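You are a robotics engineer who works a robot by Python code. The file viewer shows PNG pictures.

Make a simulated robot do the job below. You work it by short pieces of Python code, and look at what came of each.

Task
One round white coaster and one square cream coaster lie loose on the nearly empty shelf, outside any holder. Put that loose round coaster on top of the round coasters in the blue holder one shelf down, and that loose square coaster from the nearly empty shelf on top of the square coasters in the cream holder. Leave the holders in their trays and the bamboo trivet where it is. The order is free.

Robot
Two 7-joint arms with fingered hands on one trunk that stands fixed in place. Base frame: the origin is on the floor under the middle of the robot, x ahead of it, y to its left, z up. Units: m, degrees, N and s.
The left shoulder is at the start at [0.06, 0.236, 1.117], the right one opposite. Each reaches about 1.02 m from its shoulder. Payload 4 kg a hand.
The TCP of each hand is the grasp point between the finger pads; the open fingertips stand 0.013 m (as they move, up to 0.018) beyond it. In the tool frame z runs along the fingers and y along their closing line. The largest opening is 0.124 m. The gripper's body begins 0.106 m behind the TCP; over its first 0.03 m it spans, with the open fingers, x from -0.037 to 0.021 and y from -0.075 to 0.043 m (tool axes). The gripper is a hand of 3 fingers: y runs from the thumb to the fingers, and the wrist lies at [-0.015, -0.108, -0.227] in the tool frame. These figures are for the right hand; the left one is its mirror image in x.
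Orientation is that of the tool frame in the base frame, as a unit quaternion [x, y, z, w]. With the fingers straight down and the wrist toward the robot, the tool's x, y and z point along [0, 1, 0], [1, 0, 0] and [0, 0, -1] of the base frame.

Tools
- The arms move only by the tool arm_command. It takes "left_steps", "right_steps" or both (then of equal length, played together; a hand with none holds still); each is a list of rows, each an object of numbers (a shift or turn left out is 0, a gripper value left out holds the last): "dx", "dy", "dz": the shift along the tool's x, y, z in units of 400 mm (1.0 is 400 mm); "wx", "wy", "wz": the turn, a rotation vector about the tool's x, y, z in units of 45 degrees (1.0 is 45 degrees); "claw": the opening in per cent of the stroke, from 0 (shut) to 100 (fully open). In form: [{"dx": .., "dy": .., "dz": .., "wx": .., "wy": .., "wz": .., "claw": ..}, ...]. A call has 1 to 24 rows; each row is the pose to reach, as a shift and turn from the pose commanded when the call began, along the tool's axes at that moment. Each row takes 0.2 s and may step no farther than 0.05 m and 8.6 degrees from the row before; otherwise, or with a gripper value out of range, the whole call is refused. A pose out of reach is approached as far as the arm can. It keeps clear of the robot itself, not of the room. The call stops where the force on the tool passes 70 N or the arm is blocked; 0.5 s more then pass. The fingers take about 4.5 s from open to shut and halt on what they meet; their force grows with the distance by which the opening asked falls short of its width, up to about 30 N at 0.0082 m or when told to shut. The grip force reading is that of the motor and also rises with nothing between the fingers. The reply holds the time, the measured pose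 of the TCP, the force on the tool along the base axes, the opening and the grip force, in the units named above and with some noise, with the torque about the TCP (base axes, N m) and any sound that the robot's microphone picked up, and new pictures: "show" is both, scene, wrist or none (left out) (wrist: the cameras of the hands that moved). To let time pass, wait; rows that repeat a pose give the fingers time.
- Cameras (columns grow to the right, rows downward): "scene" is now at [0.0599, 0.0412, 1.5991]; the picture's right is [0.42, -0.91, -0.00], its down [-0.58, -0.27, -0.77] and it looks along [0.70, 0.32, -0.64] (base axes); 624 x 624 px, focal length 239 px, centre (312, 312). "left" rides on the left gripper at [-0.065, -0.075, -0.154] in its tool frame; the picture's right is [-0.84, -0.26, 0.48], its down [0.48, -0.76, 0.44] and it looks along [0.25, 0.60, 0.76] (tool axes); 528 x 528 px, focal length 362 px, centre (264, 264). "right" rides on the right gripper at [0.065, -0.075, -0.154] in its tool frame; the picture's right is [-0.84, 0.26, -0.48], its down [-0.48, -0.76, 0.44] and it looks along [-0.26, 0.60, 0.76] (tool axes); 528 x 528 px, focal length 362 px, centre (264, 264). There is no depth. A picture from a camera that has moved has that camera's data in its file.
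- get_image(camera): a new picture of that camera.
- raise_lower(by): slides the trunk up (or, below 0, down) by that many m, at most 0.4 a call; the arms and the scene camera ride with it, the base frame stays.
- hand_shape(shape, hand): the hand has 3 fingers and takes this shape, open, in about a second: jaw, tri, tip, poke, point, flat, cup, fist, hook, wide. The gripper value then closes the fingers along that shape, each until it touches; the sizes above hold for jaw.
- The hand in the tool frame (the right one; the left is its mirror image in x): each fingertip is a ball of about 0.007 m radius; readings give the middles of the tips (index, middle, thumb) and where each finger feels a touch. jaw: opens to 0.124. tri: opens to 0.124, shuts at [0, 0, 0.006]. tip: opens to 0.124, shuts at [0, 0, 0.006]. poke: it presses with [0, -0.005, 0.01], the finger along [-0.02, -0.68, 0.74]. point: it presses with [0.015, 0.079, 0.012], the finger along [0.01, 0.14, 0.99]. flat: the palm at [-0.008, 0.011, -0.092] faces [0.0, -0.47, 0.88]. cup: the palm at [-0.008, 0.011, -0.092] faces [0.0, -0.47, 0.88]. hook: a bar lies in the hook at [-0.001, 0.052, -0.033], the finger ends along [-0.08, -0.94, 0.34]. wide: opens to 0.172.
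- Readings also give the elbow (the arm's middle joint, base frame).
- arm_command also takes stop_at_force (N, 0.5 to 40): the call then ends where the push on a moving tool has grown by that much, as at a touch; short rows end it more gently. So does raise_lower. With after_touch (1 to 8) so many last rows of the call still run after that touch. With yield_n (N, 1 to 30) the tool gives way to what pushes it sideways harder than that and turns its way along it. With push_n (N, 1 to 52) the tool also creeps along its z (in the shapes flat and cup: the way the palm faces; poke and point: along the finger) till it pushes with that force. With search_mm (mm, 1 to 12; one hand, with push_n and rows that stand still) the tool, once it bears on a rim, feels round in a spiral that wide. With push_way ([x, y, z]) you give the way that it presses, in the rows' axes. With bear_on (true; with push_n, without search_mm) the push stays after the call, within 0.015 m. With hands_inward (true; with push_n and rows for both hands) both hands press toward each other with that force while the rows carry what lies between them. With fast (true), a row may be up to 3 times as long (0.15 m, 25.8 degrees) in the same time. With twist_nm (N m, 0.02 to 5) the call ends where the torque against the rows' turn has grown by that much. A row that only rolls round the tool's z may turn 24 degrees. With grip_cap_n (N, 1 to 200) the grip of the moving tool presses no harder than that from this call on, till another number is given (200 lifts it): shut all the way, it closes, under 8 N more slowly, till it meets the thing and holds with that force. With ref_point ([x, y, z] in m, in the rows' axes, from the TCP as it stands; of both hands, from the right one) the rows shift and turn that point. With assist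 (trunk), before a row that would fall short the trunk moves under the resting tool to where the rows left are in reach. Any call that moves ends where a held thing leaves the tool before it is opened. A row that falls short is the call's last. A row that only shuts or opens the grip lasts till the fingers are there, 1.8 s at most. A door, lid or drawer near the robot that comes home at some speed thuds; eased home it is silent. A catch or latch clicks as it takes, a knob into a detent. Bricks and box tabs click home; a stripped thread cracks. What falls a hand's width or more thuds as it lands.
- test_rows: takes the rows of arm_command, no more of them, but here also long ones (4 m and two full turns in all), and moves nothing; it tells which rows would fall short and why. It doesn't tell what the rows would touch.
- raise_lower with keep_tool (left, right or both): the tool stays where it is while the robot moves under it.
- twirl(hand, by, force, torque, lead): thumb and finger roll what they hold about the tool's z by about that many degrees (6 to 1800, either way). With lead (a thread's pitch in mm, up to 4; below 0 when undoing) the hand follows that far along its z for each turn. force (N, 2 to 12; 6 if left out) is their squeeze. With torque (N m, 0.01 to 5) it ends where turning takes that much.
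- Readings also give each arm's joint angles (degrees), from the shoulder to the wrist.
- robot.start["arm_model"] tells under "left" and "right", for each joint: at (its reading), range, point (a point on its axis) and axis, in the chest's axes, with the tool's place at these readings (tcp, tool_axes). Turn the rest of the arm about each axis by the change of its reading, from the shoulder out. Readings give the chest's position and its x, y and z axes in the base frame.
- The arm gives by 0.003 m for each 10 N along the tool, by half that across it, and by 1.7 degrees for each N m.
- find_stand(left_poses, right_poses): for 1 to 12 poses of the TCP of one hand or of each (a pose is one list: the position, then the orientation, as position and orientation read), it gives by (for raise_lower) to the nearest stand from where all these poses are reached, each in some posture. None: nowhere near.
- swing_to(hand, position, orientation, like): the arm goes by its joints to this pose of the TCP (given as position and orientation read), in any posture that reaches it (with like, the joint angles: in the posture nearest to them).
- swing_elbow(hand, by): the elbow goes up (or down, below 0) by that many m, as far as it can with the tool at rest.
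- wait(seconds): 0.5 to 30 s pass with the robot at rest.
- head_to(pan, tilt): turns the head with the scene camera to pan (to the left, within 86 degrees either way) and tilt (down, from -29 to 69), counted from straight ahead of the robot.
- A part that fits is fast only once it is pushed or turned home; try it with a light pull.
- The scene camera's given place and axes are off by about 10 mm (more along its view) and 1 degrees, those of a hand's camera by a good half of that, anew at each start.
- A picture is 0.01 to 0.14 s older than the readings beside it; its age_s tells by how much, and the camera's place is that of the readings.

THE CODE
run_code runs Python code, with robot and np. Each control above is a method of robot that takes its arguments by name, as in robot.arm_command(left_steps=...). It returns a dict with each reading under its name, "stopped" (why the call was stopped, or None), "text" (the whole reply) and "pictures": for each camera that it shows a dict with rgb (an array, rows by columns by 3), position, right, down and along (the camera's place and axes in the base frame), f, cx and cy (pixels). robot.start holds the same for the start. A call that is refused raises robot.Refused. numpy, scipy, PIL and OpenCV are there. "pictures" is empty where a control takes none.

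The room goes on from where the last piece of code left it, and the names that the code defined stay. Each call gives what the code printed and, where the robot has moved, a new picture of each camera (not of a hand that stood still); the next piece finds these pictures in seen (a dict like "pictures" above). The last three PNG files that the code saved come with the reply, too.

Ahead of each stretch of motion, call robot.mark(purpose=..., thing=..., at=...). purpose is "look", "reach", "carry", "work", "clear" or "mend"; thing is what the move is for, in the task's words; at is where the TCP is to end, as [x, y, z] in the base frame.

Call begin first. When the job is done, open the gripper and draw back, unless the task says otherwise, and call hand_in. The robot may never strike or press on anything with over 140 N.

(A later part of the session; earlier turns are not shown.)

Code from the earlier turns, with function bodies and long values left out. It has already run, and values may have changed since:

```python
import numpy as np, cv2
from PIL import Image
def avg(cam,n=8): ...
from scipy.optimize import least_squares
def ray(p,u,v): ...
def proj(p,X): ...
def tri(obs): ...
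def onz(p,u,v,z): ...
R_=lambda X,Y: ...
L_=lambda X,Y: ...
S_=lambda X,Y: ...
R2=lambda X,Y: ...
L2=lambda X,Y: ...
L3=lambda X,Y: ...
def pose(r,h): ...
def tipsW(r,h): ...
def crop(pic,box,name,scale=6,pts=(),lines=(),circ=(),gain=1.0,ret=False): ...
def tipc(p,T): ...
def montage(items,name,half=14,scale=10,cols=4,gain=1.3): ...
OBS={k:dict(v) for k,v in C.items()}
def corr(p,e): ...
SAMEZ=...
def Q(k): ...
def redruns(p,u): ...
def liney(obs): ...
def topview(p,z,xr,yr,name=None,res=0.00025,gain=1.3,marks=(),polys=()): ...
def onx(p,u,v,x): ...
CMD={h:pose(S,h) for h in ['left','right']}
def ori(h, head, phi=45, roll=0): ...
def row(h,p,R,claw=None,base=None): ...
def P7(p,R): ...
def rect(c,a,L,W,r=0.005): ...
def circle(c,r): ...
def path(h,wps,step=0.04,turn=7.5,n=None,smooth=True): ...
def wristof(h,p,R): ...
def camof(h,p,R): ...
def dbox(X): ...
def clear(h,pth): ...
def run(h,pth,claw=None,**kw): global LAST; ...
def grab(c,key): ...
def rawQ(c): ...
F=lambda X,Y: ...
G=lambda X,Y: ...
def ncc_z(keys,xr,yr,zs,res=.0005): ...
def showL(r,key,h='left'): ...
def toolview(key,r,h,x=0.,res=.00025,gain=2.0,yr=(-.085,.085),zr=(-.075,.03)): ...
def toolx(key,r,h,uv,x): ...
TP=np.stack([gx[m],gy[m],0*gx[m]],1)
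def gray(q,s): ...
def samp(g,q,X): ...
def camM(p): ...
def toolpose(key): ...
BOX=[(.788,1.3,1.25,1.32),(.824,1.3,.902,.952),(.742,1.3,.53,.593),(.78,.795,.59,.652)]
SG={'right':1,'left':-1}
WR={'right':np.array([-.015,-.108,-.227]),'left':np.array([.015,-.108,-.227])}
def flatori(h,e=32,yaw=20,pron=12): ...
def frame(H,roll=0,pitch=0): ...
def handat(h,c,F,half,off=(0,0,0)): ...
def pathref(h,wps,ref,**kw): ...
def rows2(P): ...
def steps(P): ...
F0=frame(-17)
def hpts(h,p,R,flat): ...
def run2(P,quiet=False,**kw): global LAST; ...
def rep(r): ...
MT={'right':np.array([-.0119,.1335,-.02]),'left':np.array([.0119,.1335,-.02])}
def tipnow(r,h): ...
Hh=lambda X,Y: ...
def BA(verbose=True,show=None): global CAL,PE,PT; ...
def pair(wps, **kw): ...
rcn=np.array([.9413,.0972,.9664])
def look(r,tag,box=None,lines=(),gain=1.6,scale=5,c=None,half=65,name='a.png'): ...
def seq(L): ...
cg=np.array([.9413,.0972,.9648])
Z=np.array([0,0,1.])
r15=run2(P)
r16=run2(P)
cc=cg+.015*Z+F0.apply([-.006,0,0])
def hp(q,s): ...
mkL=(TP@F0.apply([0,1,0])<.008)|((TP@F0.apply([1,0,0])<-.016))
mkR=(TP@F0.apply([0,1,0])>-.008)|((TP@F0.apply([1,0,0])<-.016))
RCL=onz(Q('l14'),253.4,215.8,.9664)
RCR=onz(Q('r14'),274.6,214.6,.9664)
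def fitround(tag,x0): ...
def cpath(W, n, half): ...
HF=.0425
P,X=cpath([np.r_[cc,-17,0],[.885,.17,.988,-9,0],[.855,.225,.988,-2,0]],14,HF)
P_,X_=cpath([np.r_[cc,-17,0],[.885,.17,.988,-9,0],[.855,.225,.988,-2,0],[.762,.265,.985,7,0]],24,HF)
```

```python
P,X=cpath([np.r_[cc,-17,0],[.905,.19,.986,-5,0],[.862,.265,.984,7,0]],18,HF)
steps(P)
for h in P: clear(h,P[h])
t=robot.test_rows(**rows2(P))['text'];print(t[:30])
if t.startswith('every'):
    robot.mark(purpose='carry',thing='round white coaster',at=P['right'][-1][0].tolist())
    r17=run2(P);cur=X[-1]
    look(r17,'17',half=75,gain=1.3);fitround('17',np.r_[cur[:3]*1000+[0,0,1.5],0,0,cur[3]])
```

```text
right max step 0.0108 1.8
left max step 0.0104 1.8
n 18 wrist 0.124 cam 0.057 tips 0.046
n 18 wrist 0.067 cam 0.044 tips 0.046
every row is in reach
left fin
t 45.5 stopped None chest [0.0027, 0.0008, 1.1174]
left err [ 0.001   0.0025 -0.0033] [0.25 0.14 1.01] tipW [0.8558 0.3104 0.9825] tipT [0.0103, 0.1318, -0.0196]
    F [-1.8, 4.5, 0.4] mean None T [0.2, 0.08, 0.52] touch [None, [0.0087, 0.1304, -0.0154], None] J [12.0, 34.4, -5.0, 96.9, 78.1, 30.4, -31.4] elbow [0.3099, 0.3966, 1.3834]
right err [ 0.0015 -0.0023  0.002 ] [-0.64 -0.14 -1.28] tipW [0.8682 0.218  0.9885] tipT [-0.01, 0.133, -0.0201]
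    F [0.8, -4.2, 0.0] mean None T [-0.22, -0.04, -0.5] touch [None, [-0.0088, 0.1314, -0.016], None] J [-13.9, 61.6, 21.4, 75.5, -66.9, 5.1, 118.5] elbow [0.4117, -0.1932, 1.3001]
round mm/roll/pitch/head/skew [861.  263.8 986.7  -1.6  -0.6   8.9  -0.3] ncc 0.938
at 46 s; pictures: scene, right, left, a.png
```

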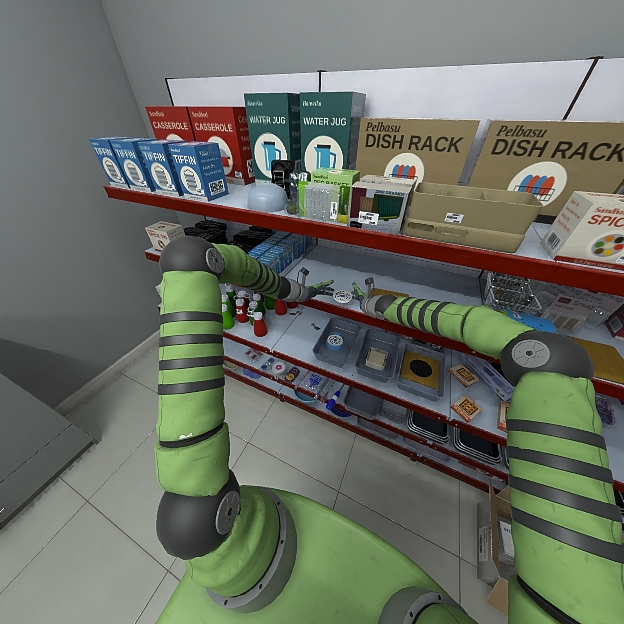

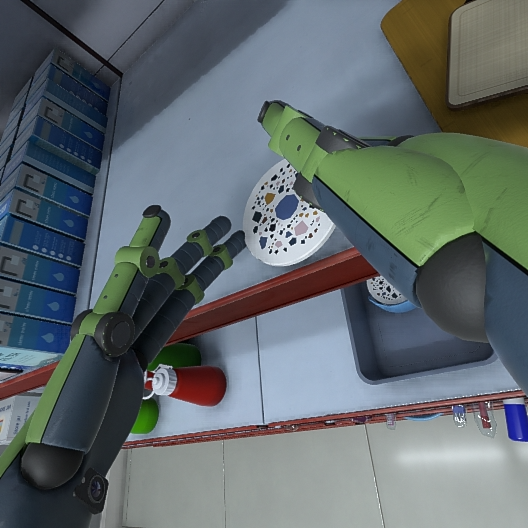

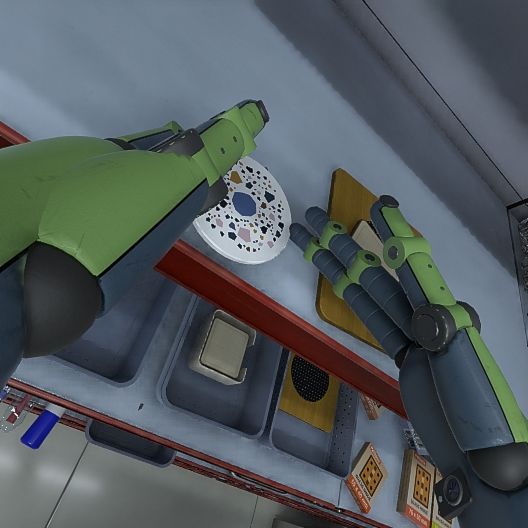

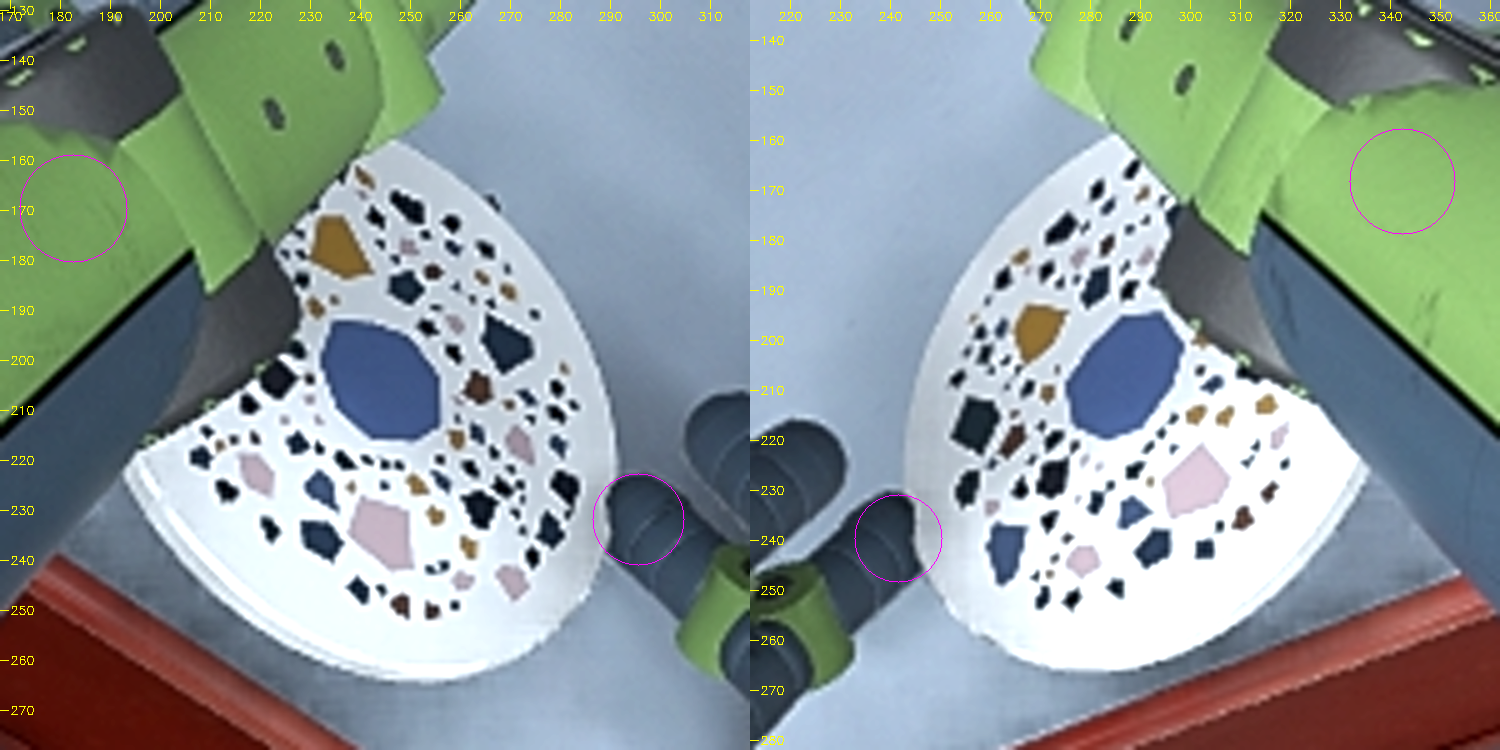

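```python
P,X=cpath([cur,[.762,.278,.984,7,1]],11,HF)
steps(P)
t=robot.test_rows(**rows2(P))['text'];print(t[:22])
if t.startswith('every'):
    robot.mark(purpose='carry',thing='round white coaster',at=P['right'][-1][0].tolist())
    r18=run2(P);cur=X[-1]
    look(r18,'18',half=75,gain=1.2);x=fitround('18',np.r_[cur[:3]*1000+[0,0,2],-1,0,cur[3]+1.5])
    ok=not r18['stopped'] and x[0]<770 and abs(x[3])<5 and abs(x[4])<6 and r18['left_wrist_torque'][2]>.35
    if ok:
        robot.mark(purpose='carry',thing='round white coaster',at=(P['right'][-1][0]-.3*Z).tolist())
        LAST=r19=robot.raise_lower(by=-.3)
        dz=r19['chest position'][2]-r18['chest position'][2];print(r19['time'],r19['stopped'],dz)
        for h in SG: CMD[h]=(CMD[h][0]+dz*Z,CMD[h][1])
        cur=cur+[0,0,dz,0,0];rep(r19)
        look(r19,'19',half=75,gain=1.2);x=fitround('19',np.r_[cur[:3]*1000+[0,0,2],-1,0,cur[3]+1.5])
```

```text
right max step 0.0144 0.1
left max step 0.0144 0.1
every row is in reach

t 48.1 stopped None chest [0.0027, 0.0019, 1.1172]
left err [ 0.0014  0.0033 -0.0038] [0.18 0.07 1.41] tipW [0.7557 0.3262 0.9818] tipT [0.0116, 0.1326, -0.0205]
    F [0.2, 4.5, -0.4] mean None T [0.21, 0.06, 0.51] touch [None, [0.009, 0.1309, -0.0165], None] J [17.0, 23.6, -3.5, 115.2, 87.6, 30.4, -47.4] elbow [0.2466, 0.414, 1.425]
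right err [ 0.0005 -0.0027 -0.0017] [-0.56 -0.04 -1.  ] tipW [0.7672 0.2307 0.9832] tipT [-0.0108, 0.1332, -0.0203]
    F [0.9, -5.0, -0.6] mean None T [-0.21, -0.03, -0.49] touch [None, [-0.009, 0.1311, -0.0166], None] J [-41.3, 52.5, -13.5, 96.0, -43.0, -17.2, 120.4] elbow [0.317, -0.1041, 1.3942]
round mm/roll/pitch/head/skew [760.6 277.1 983.9   0.8  -1.7   6.4  -0.9] ncc 0.945
52.5 None -0.2995
left err [ 0.0008  0.003  -0.0024] [0.22 0.06 1.23] tipW [0.7561 0.3258 0.6848] tipT [0.0104, 0.133, -0.0209]
    F [-0.3, 3.8, 0.5] mean None T [0.19, 0.05, 0.49] touch [None, [0.0089, 0.1316, -0.016], None] J [15.5, 23.6, -5.3, 115.1, 87.8, 31.1, -47.2] elbow [0.2465, 0.4033, 1.1258]
right err [ 0.0012 -0.0017  0.001 ] [-0.56 -0.04 -1.  ] tipW [0.7679 0.2317 0.6864] tipT [-0.0108, 0.1332, -0.0203]
    F [0.4, -4.1, 0.5] mean None T [-0.2, -0.01, -0.49] touch [None, [-0.0103, 0.1317, -0.016], None] J [-41.2, 52.5, -13.3, 95.8, -43.0, -17.0, 120.4] elbow [0.3197, -0.105, 1.0895]
round mm/roll/pitch/head/skew [760.5 278.4 682.7   1.8  -2.6   5.5  -0.9] ncc 0.934
at 53 s; pictures: scene, right, left, a.png
```

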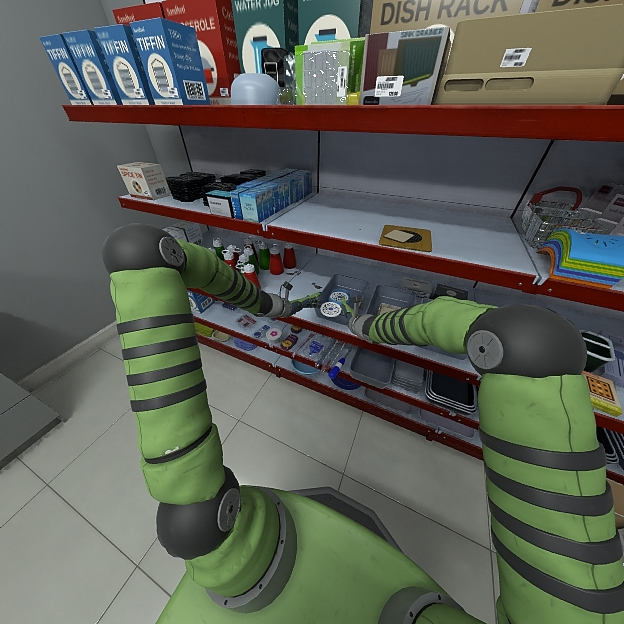

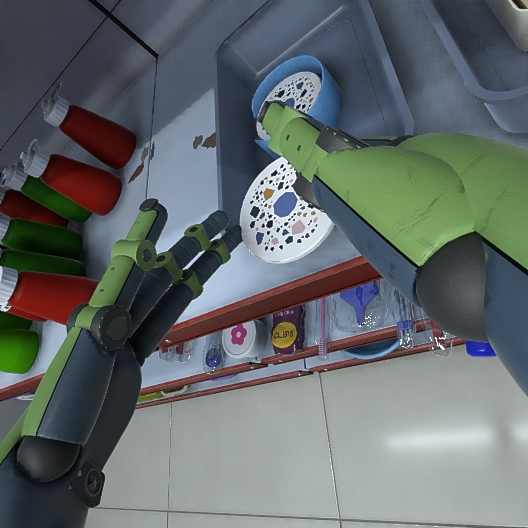

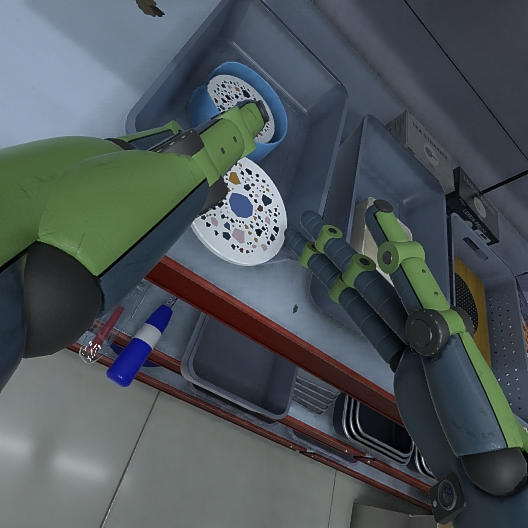

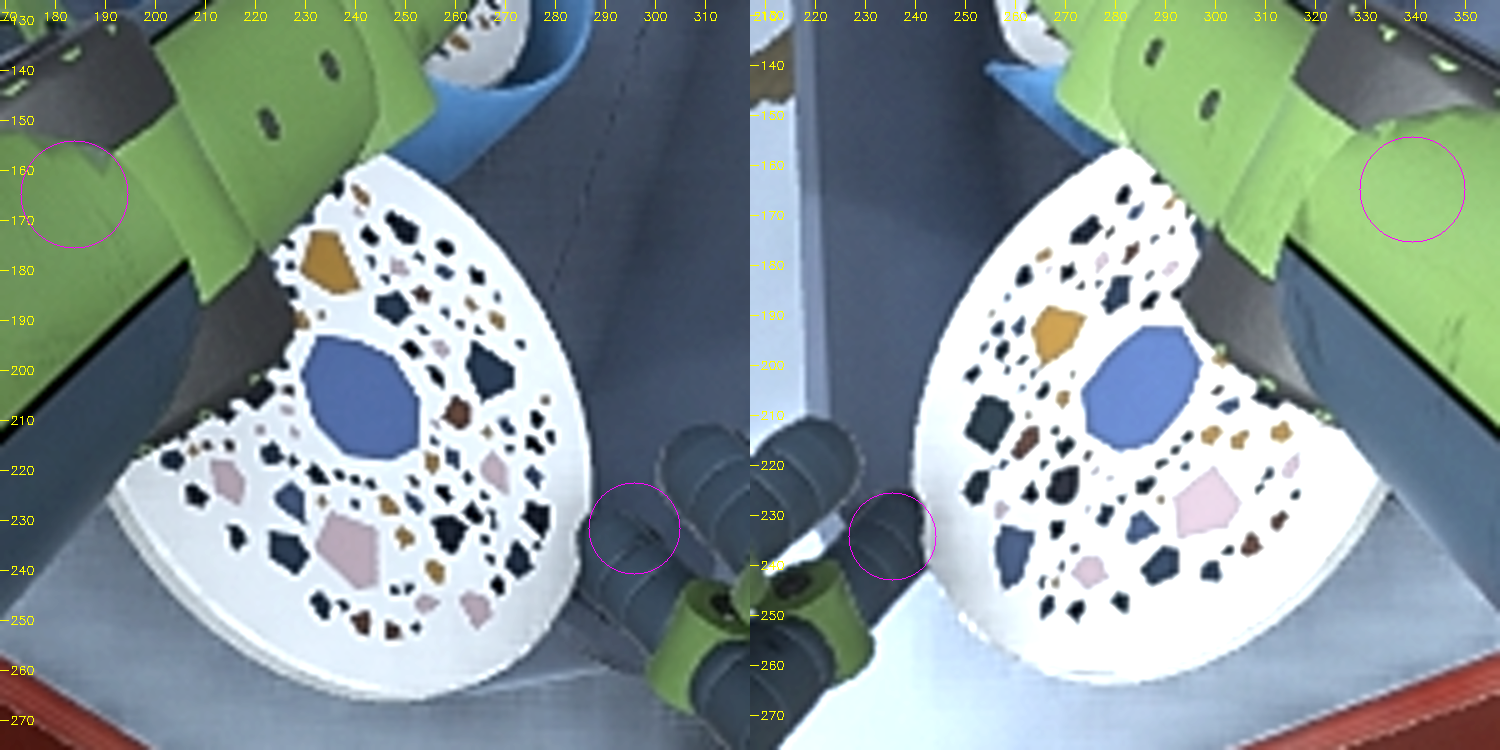

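```python
ql,qr=Q('l19'),Q('r19')
bn=['bc','bb','bd','bo']
crop(ql,(180,50,300,170),'a.png',9,gain=1.7,pts=[proj(ql,PT[n]) for n in bn])
crop(qr,(240,45,350,165),'b.png',9,gain=1.7,pts=[proj(qr,PT[n]) for n in bn])
Image.fromarray(np.vstack([np.hstack([topview(Q(k),.636,(.87,1.0),(.23,.36),res=.0003,gain=1.6,polys=[circle((.935,.296,0),.049)]) for k in ks]) for ks in (['l19','r19','r13'],['l18','r18','left'])])).save('c.png')
```

```text
at 53 s; pictures: a.png, b.png, c.png
```

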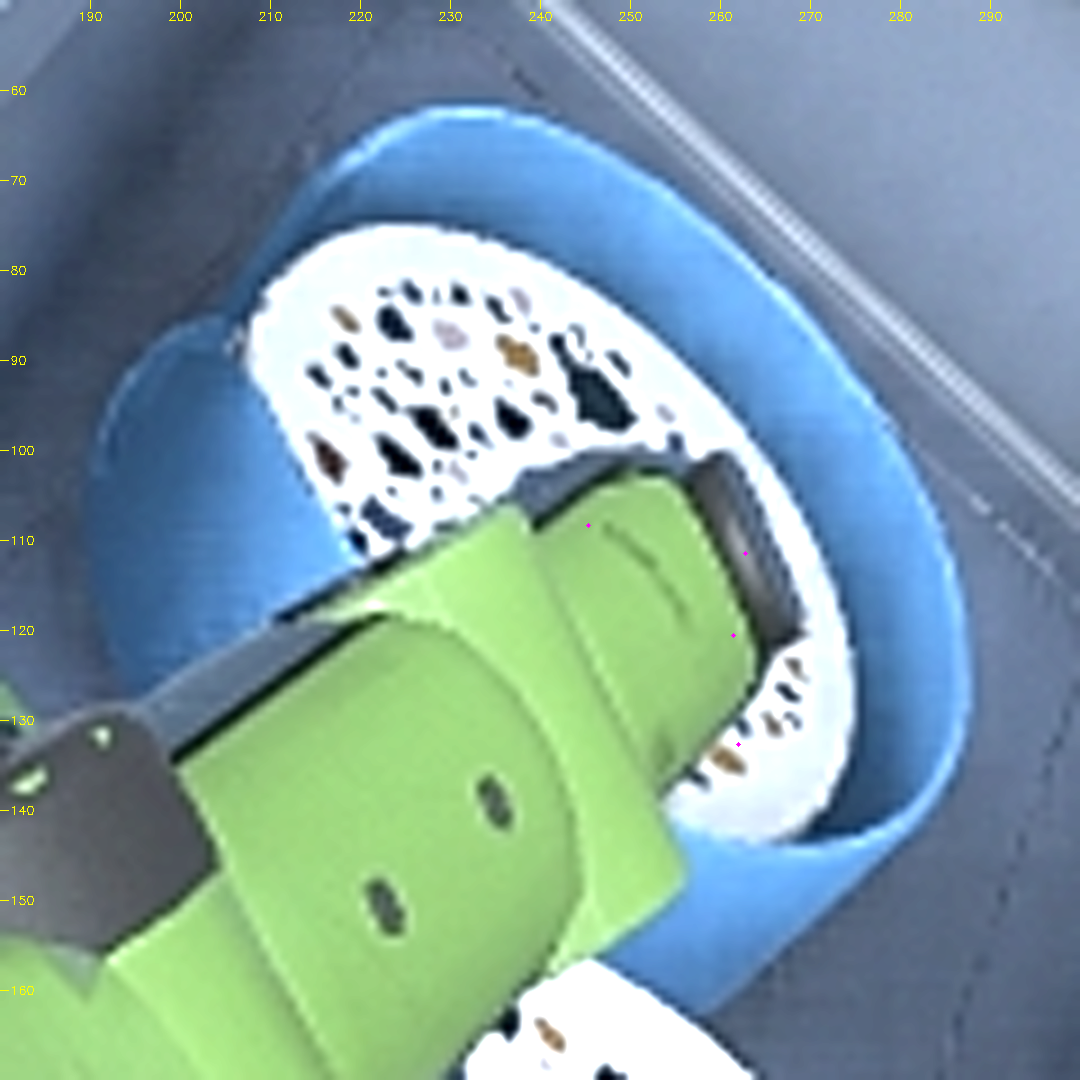

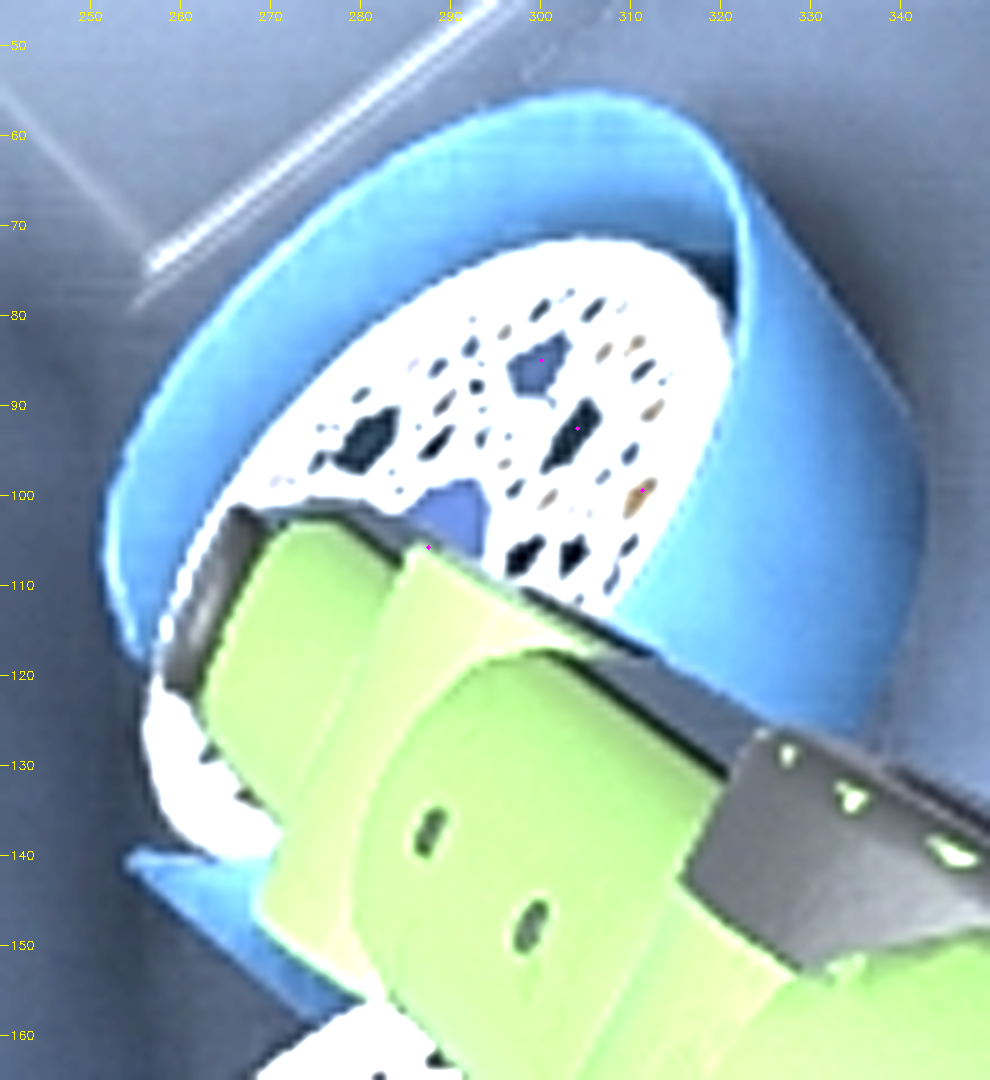

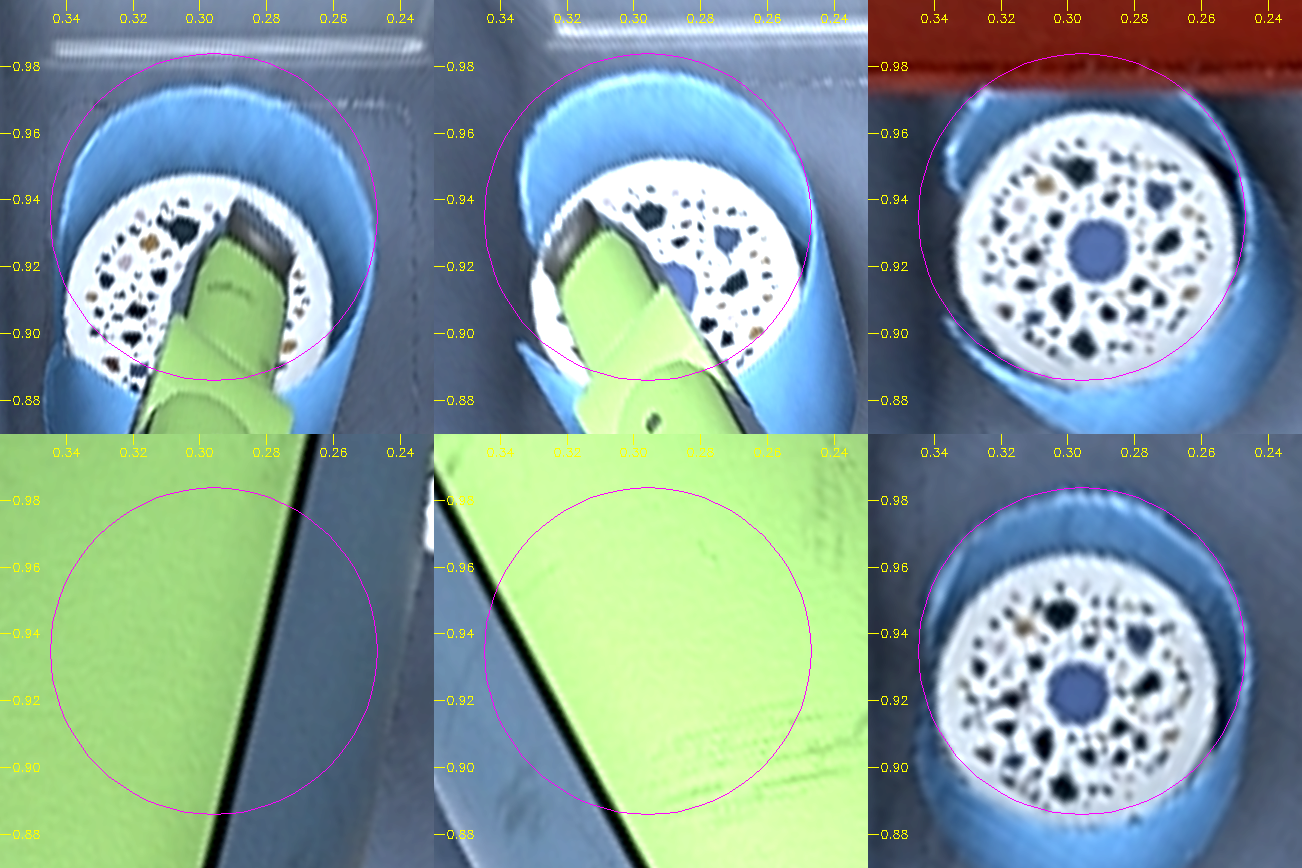

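```python
A_=lambda X,Y:(180+X/9,50+Y/9);B_=lambda X,Y:(240+X/9,45+Y/9)
OBS['bb']['r19']=B_(538,367);OBS['bd']['r19']=B_(572,436);OBS['bo']['r19']=B_(640,499);OBS['bo']['l19']=A_(727,759)
OBS['bk']=dict(l19=A_(600,398),r19=B_(366,441),r13=Hh(357,363),left=L3(373,350))
OBS['bo2']=dict(l19=A_(517,355),r13=Hh(324,416),left=L3(330,393))
SAMEZ[-1]=(['bc','bb','bd','bo','bk','bo2'],.0003)
BA(show=['bc','bk','chipD','hc','rc']);print(PE['l19'],PE['r19'])
rim=[('l19',A_(*a)) for a in [(350,160),(470,110),(600,150),(750,263),(880,430),(955,600),(965,720),(920,815),(810,848),(335,525),(265,400)]]+\
    [('r19',B_(*a)) for a in [(110,545),(150,420),(280,250),(440,133),(600,95),(710,150),(750,280),(725,410),(650,560),(200,860)]]+\
    [('r13',Hh(*a)) for a in [(440,147),(570,190),(650,290),(672,410),(400,748),(180,460),(180,370)]]+[('left',L3(*a)) for a in [(480,177),(640,230),(690,330),(198,400),(300,225)]]
f=lambda x:[np.linalg.norm(onz(Q(k),*uv,x[2])[:2]-x[:2])-x[3] for k,uv in rim]
o=least_squares(f,[.934,.296,.633,.048],x_scale=1e-3);print(o.x,(o.fun*1000).round(1));BH=o.x
for k,uv in [('r19',B_(128,860)),('r19',B_(106,540)),('r13',Hh(298,716)),('r13',Hh(183,480)),('r13',Hh(213,515)),('l19',A_(232,325)),('l19',A_(310,195))]:
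    d=onz(Q(k),*uv,BH[2])-BH[:3];print(k,np.degrees(np.arctan2(d[1],d[0])).round(),np.linalg.norm(d).round(4))
Image.fromarray(np.hstack([topview(Q(k),BH[2],(.87,1.0),(.23,.36),res=.0003,gain=1.4,polys=[circle(BH[:3],BH[3])]) for k in ['l19','r19','r13']])).save('c.png')
x=fitround('19',np.r_[cur[:3]*1000+[0,0,0],1,-2,cur[3]])
```

```text
rms 0.3576376723691695 max 1.391293322582399
left [ 0.0003  0.0001  0.0092  0.0004 -0.0032  0.0082]
right [0.0005 0.0007 0.0058 0.0003 0.002  0.0028]
scene [-0.0017 -0.0007 -0.0084 -0.0136  0.0047 -0.0013]
rc [0.9363 0.0946 0.9661] [0.001  0.0007 0.0008]
hc [0.9029 0.0587 0.6278] [0.0022 0.0012 0.0032]
bc [0.9321 0.2973 0.6204] [0.0016 0.001  0.0015]
chipD [0.775  0.1452 0.5887] [0.0012 0.0009 0.0019]
bk [0.9566 0.3029 0.6205] [0.0017 0.001  0.0015]
[ 0.0002 -0.0003 -0.0001  0.0012  0.0005  0.0004] [ 0.0002 -0.     -0.      0.0001  0.0006  0.0003]
[0.9345 0.2958 0.6307 0.0497] [-2.8  0.8  1.6  0.6 -0.8 -0.2  0.4  0.6 -0.8  0.6  2.5 -4.3 -0.4  1.1  1.5  0.8 -0.2 -0.5 -0.7 -0.8  0.4 -0.4 -0.2  0.1 -0.8  2.2 -1.6  0.9 -1.   0.1  0.1
 -0.6  2.2]
r19 127.0 0.0526
r19 61.0 0.0465
r13 122.0 0.0515
r13 65.0 0.0476
r13 74.0 0.0424
l19 121.0 0.0541
l19 91.0 0.0473
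round mm/roll/pitch/head/skew [761.1 278.4 682.4   1.7  -2.8   5.4  -0.5] ncc 0.934
at 53 s; pictures: c.png
```

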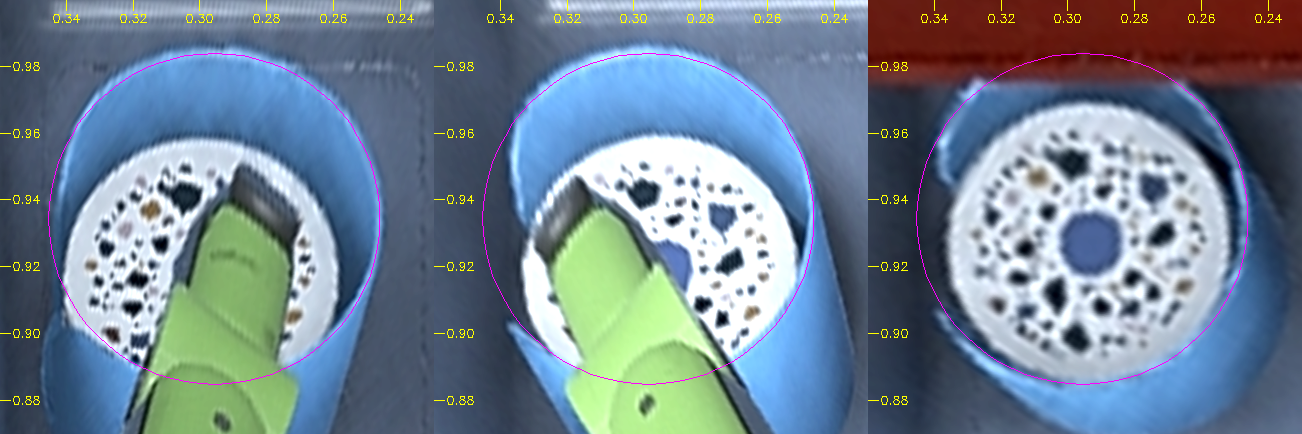

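```python
Image.fromarray(np.vstack([np.hstack([topview(Q(k),z,(.76,1.08),(.16,.41),res=.0007,gain=1.6) for k in ['l19','r19','r13','left']]) for z in (.648,.640)])).save('a.png')
ft=np.array([0,.883,.47])
def handballs(h):
    s=SG[h];m=MT[h];X=np.array([s,0,0.])
    return [(m,.0065),(m-.02*ft,.0105),(m-.045*ft,.012),(m-.065*ft,.010),(m-.088*ft,.013),(m-.11*ft-.002*X,.016),(m-.135*ft-.005*X,.018),(m-.16*ft-.006*X,.02),(WR[h]+.105*np.array([0,.603,.798]),.033),(WR[h]+.07*np.array([0,.603,.798]),.038)]
for rl,z in [(-7,.6325),(-4,.635),(0,.639)]:
    print(rl)
    for h in SG:
        p,R=handat(h,[.9335,.297,z],frame(7,rl),.0475)
        print(h,[((p+R.apply(b))-[0,0,r]).round(3).tolist() for b,r in handballs(h)])
```

```text
-7
right [[0.939, 0.25, 0.632], [0.923, 0.245, 0.638], [0.903, 0.238, 0.65], [0.887, 0.233, 0.662], [0.868, 0.227, 0.671], [0.849, 0.22, 0.678], [0.828, 0.212, 0.687], [0.807, 0.205, 0.697], [0.775, 0.171, 0.723], [0.756, 0.151, 0.739]]
left [[0.928, 0.344, 0.62], [0.91, 0.347, 0.626], [0.889, 0.352, 0.636], [0.872, 0.355, 0.647], [0.852, 0.36, 0.655], [0.832, 0.364, 0.661], [0.809, 0.369, 0.668], [0.787, 0.374, 0.676], [0.746, 0.407, 0.694], [0.722, 0.427, 0.704]]
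-4
right [[0.939, 0.25, 0.632], [0.923, 0.244, 0.638], [0.903, 0.237, 0.649], [0.887, 0.231, 0.662], [0.868, 0.225, 0.671], [0.85, 0.217, 0.677], [0.828, 0.209, 0.686], [0.808, 0.201, 0.696], [0.776, 0.165, 0.72], [0.757, 0.143, 0.734]]
left [[0.928, 0.344, 0.625], [0.91, 0.347, 0.631], [0.889, 0.351, 0.641], [0.872, 0.354, 0.653], [0.852, 0.358, 0.661], [0.832, 0.361, 0.667], [0.809, 0.366, 0.675], [0.787, 0.37, 0.684], [0.747, 0.402, 0.703], [0.723, 0.421, 0.715]]
0
right [[0.939, 0.25, 0.633], [0.923, 0.243, 0.639], [0.903, 0.235, 0.65], [0.887, 0.229, 0.662], [0.869, 0.221, 0.67], [0.85, 0.213, 0.676], [0.829, 0.204, 0.684], [0.809, 0.196, 0.694], [0.777, 0.157, 0.715], [0.758, 0.134, 0.729]]
left [[0.928, 0.344, 0.633], [0.911, 0.347, 0.639], [0.889, 0.35, 0.65], [0.872, 0.352, 0.662], [0.852, 0.355, 0.67], [0.832, 0.358, 0.676], [0.81, 0.362, 0.684], [0.788, 0.365, 0.694], [0.748, 0.395, 0.715], [0.724, 0.413, 0.729]]
at 53 s; pictures: a.png
```

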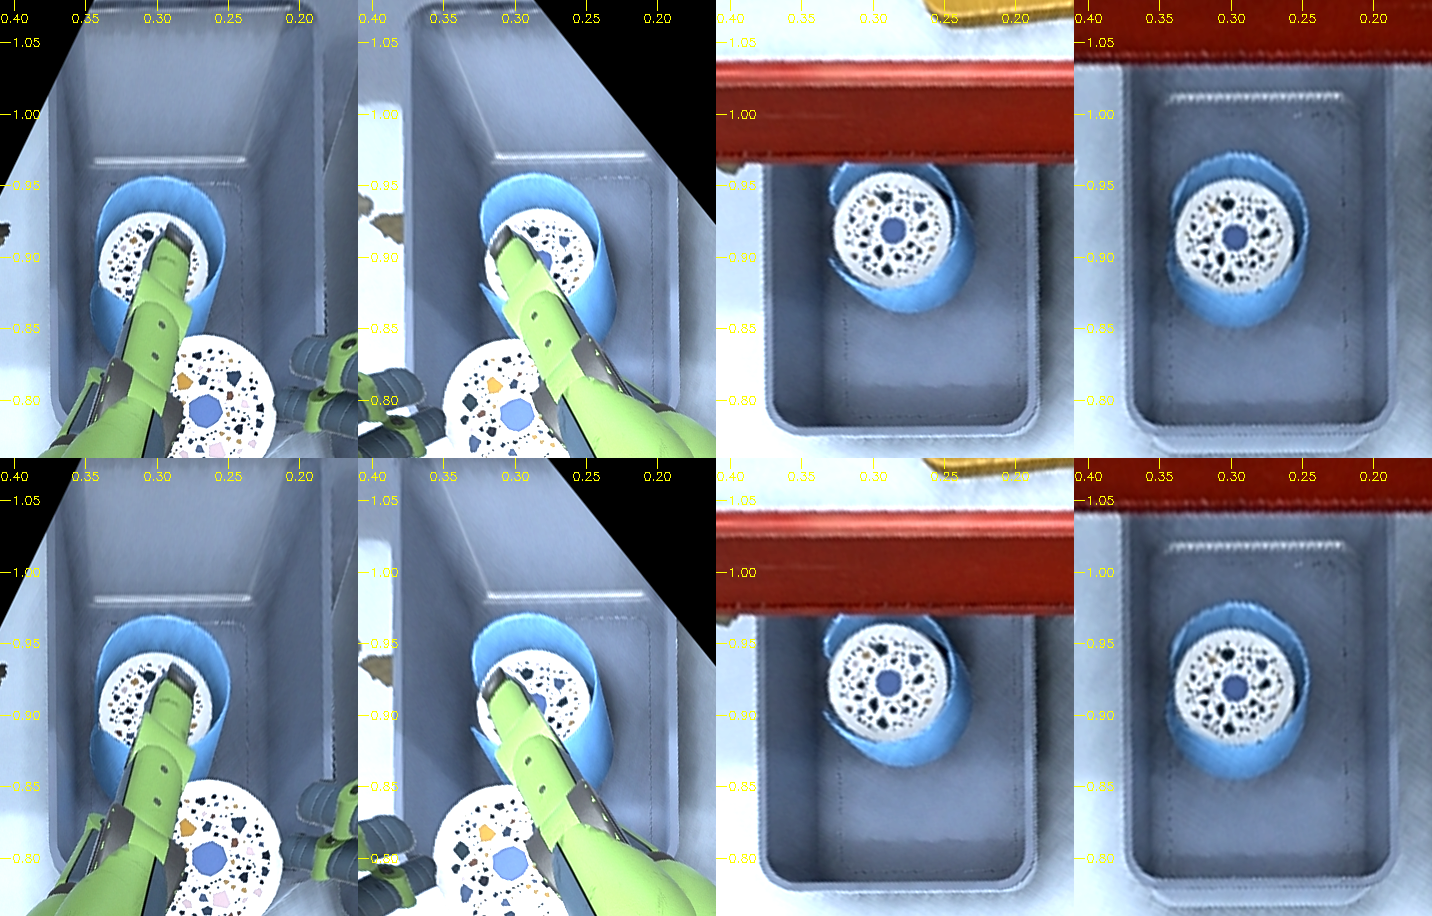

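```python
BOX[3]=(.776,.787,.59,.645)
P,X=cpath([cur,[.86,.289,.672,8,-2],[.9335,.297,.646,9,-5.5]],18,HF)
steps(P)
for h in P: clear(h,P[h])
t=robot.test_rows(**rows2(P))['text'];print(t[:22])
if t.startswith('every'):
    robot.mark(purpose='carry',thing='round white coaster',at=P['right'][-1][0].tolist())
    r20=run2(P);cur=X[-1]
    look(r20,'20',half=75,gain=1.2,lines=[circle(BH[:3],BH[3])]);x=fitround('20',np.r_[cur[:3]*1000,-5,-3,cur[3]])
    grab('scene','s20');crop(Q('s20'),(290,255,400,335),'b.png',10,gain=1.5)
```

```text
right max step 0.0128 0.6
left max step 0.0128 0.6
n 18 wrist 0.082 cam 0.041 tips 0.046
n 18 wrist 0.14 cam 0.073 tips 0.047
every row is in reach

t 56.9 stopped None chest [0.0024, 0.0009, 0.8173]
left err [-0.0003  0.0019 -0.0028] [0.37 0.4  0.89] tipW [0.9246 0.3418 0.639 ] tipT [0.0118, 0.1326, -0.0194]
    F [-0.1, 5.1, 0.1] mean None T [0.2, 0.13, 0.54] touch [None, [0.0088, 0.1307, -0.0157], None] J [14.9, 47.3, -6.4, 79.3, 77.2, 37.2, -24.7] elbow [0.3654, 0.3994, 1.0132]
right err [ 0.0014 -0.0016 -0.0018] [-0.6  -0.19 -0.85] tipW [0.9412 0.2516 0.6503] tipT [-0.0108, 0.1332, -0.0203]
    F [0.8, -4.2, 0.3] mean None T [-0.21, -0.09, -0.53] touch [None, [-0.0093, 0.1317, -0.0154], None] J [-10.8, 82.8, 45.1, 44.5, -62.2, 26.6, 84.6] elbow [0.4446, -0.1485, 0.8705]
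round mm/roll/pitch/head/skew [931.  295.5 646.7  -5.7  -1.9  10.   -1.5] ncc 0.955
at 57 s; pictures: scene, right, left, a.png, b.png
```

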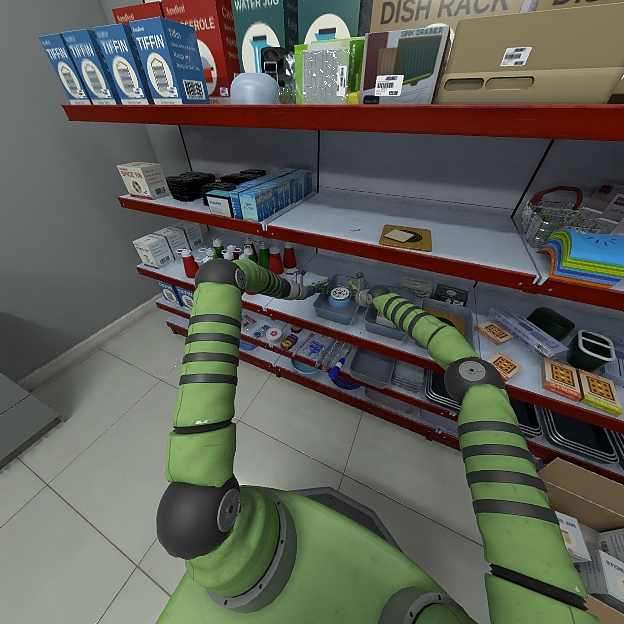

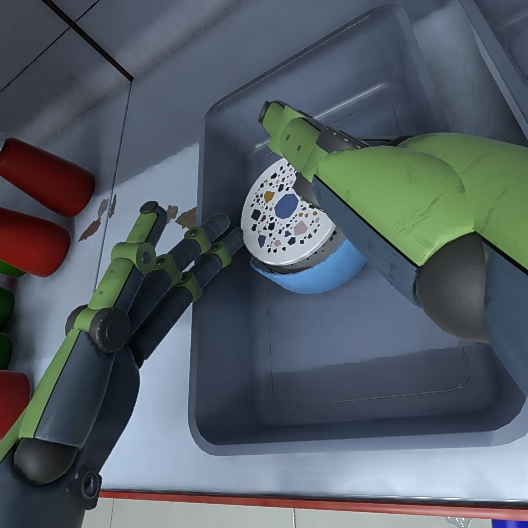

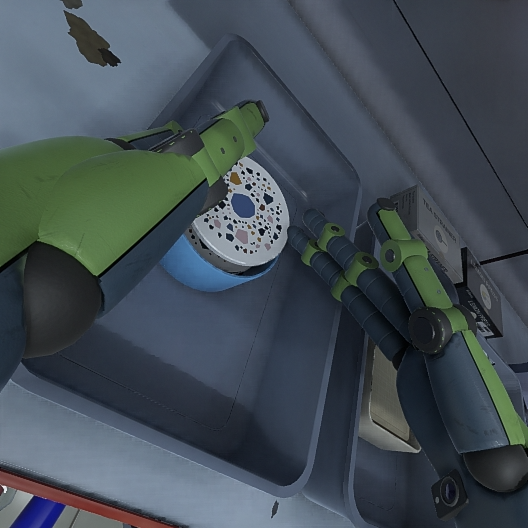

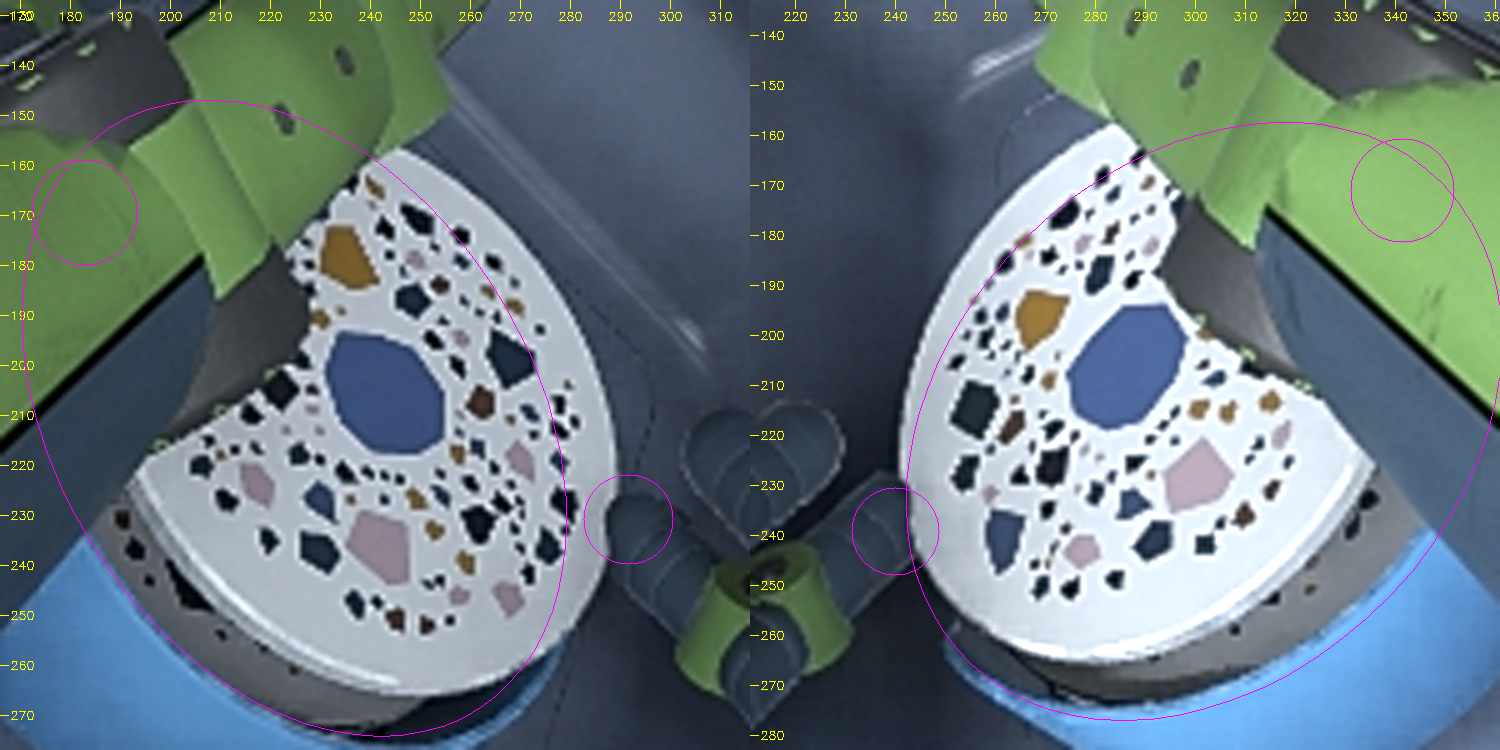

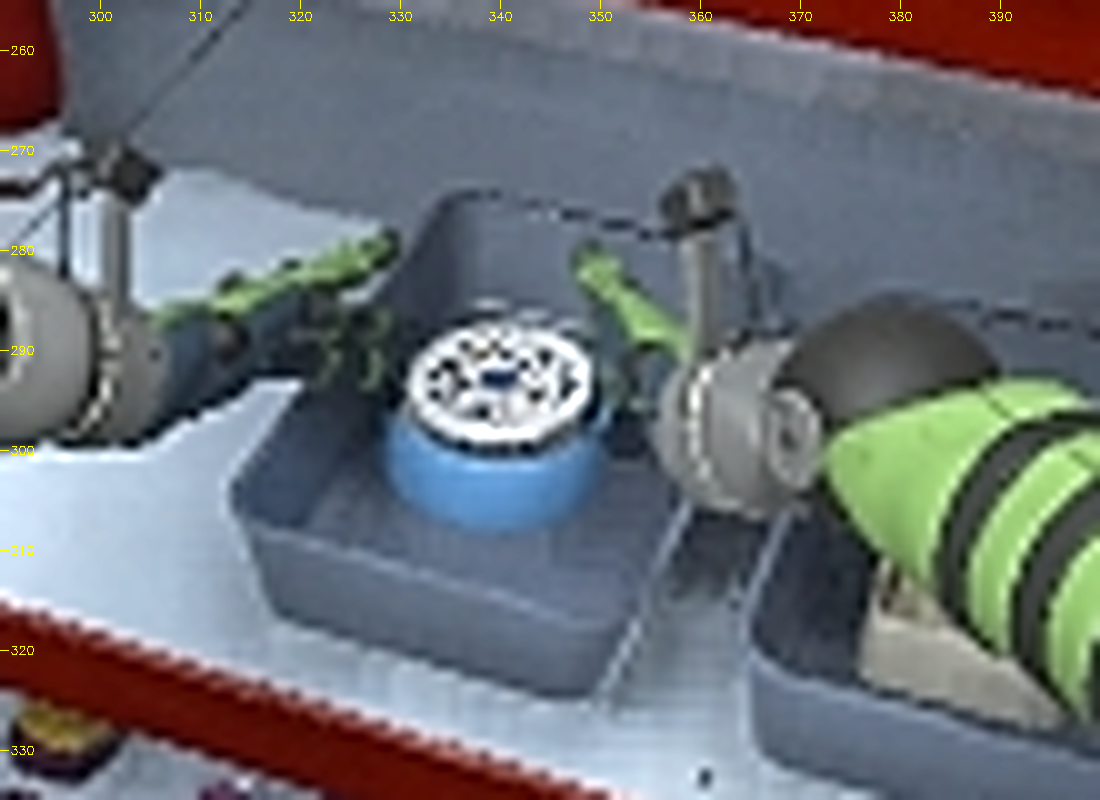

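```python
P,X=cpath([cur,[.9365,.2982,.641,9,-6],[.9368,.2983,.634,9,-6.7]],7,HF)
robot.mark(purpose='carry',thing='round white coaster',at=P['right'][-1][0].tolist())
r21=run2(P);cur=X[-1]
look(r21,'21',half=75,gain=1.2,lines=[circle(BH[:3],BH[3])]);x=fitround('21',np.r_[cur[:3]*1000-[2,1,0],-6,-2,cur[3]])
grab('scene','s21');crop(Q('s21'),(290,255,400,335),'b.png',10,gain=1.5)
```

```text
t 58.9 stopped None chest [0.002, 0.0006, 0.8174]
left err [ 0.0013  0.0015 -0.0004] [ 1.22 -0.4   0.85] tipW [0.9307 0.3432 0.6333] tipT [0.0096, 0.1321, -0.0199]
    F [-1.4, 2.9, 4.2] mean None T [0.7, -0.21, 0.56] touch [None, [0.017, 0.0943, -0.0663], None] J [16.0, 48.9, -5.3, 78.3, 78.6, 37.4, -26.8] elbow [0.3719, 0.406, 1.0036]
right err [ 0.0027 -0.0028 -0.001 ] [-0.31 -0.45 -1.16] tipW [0.9453 0.2503 0.6406] tipT [-0.0112, 0.1329, -0.0214]
    F [1.0, -6.3, 0.5] mean None T [-0.26, -0.14, -0.7] touch [None, [-0.0089, 0.132, -0.0155], None] J [-11.7, 84.4, 44.6, 41.9, -62.1, 26.8, 83.5] elbow [0.443, -0.1391, 0.8613]
round mm/roll/pitch/head/skew [938.1 296.9 637.3  -3.2  -2.8   9.7  -0.6] ncc 0.956
at 59 s; pictures: scene, right, left, a.png, b.png
```

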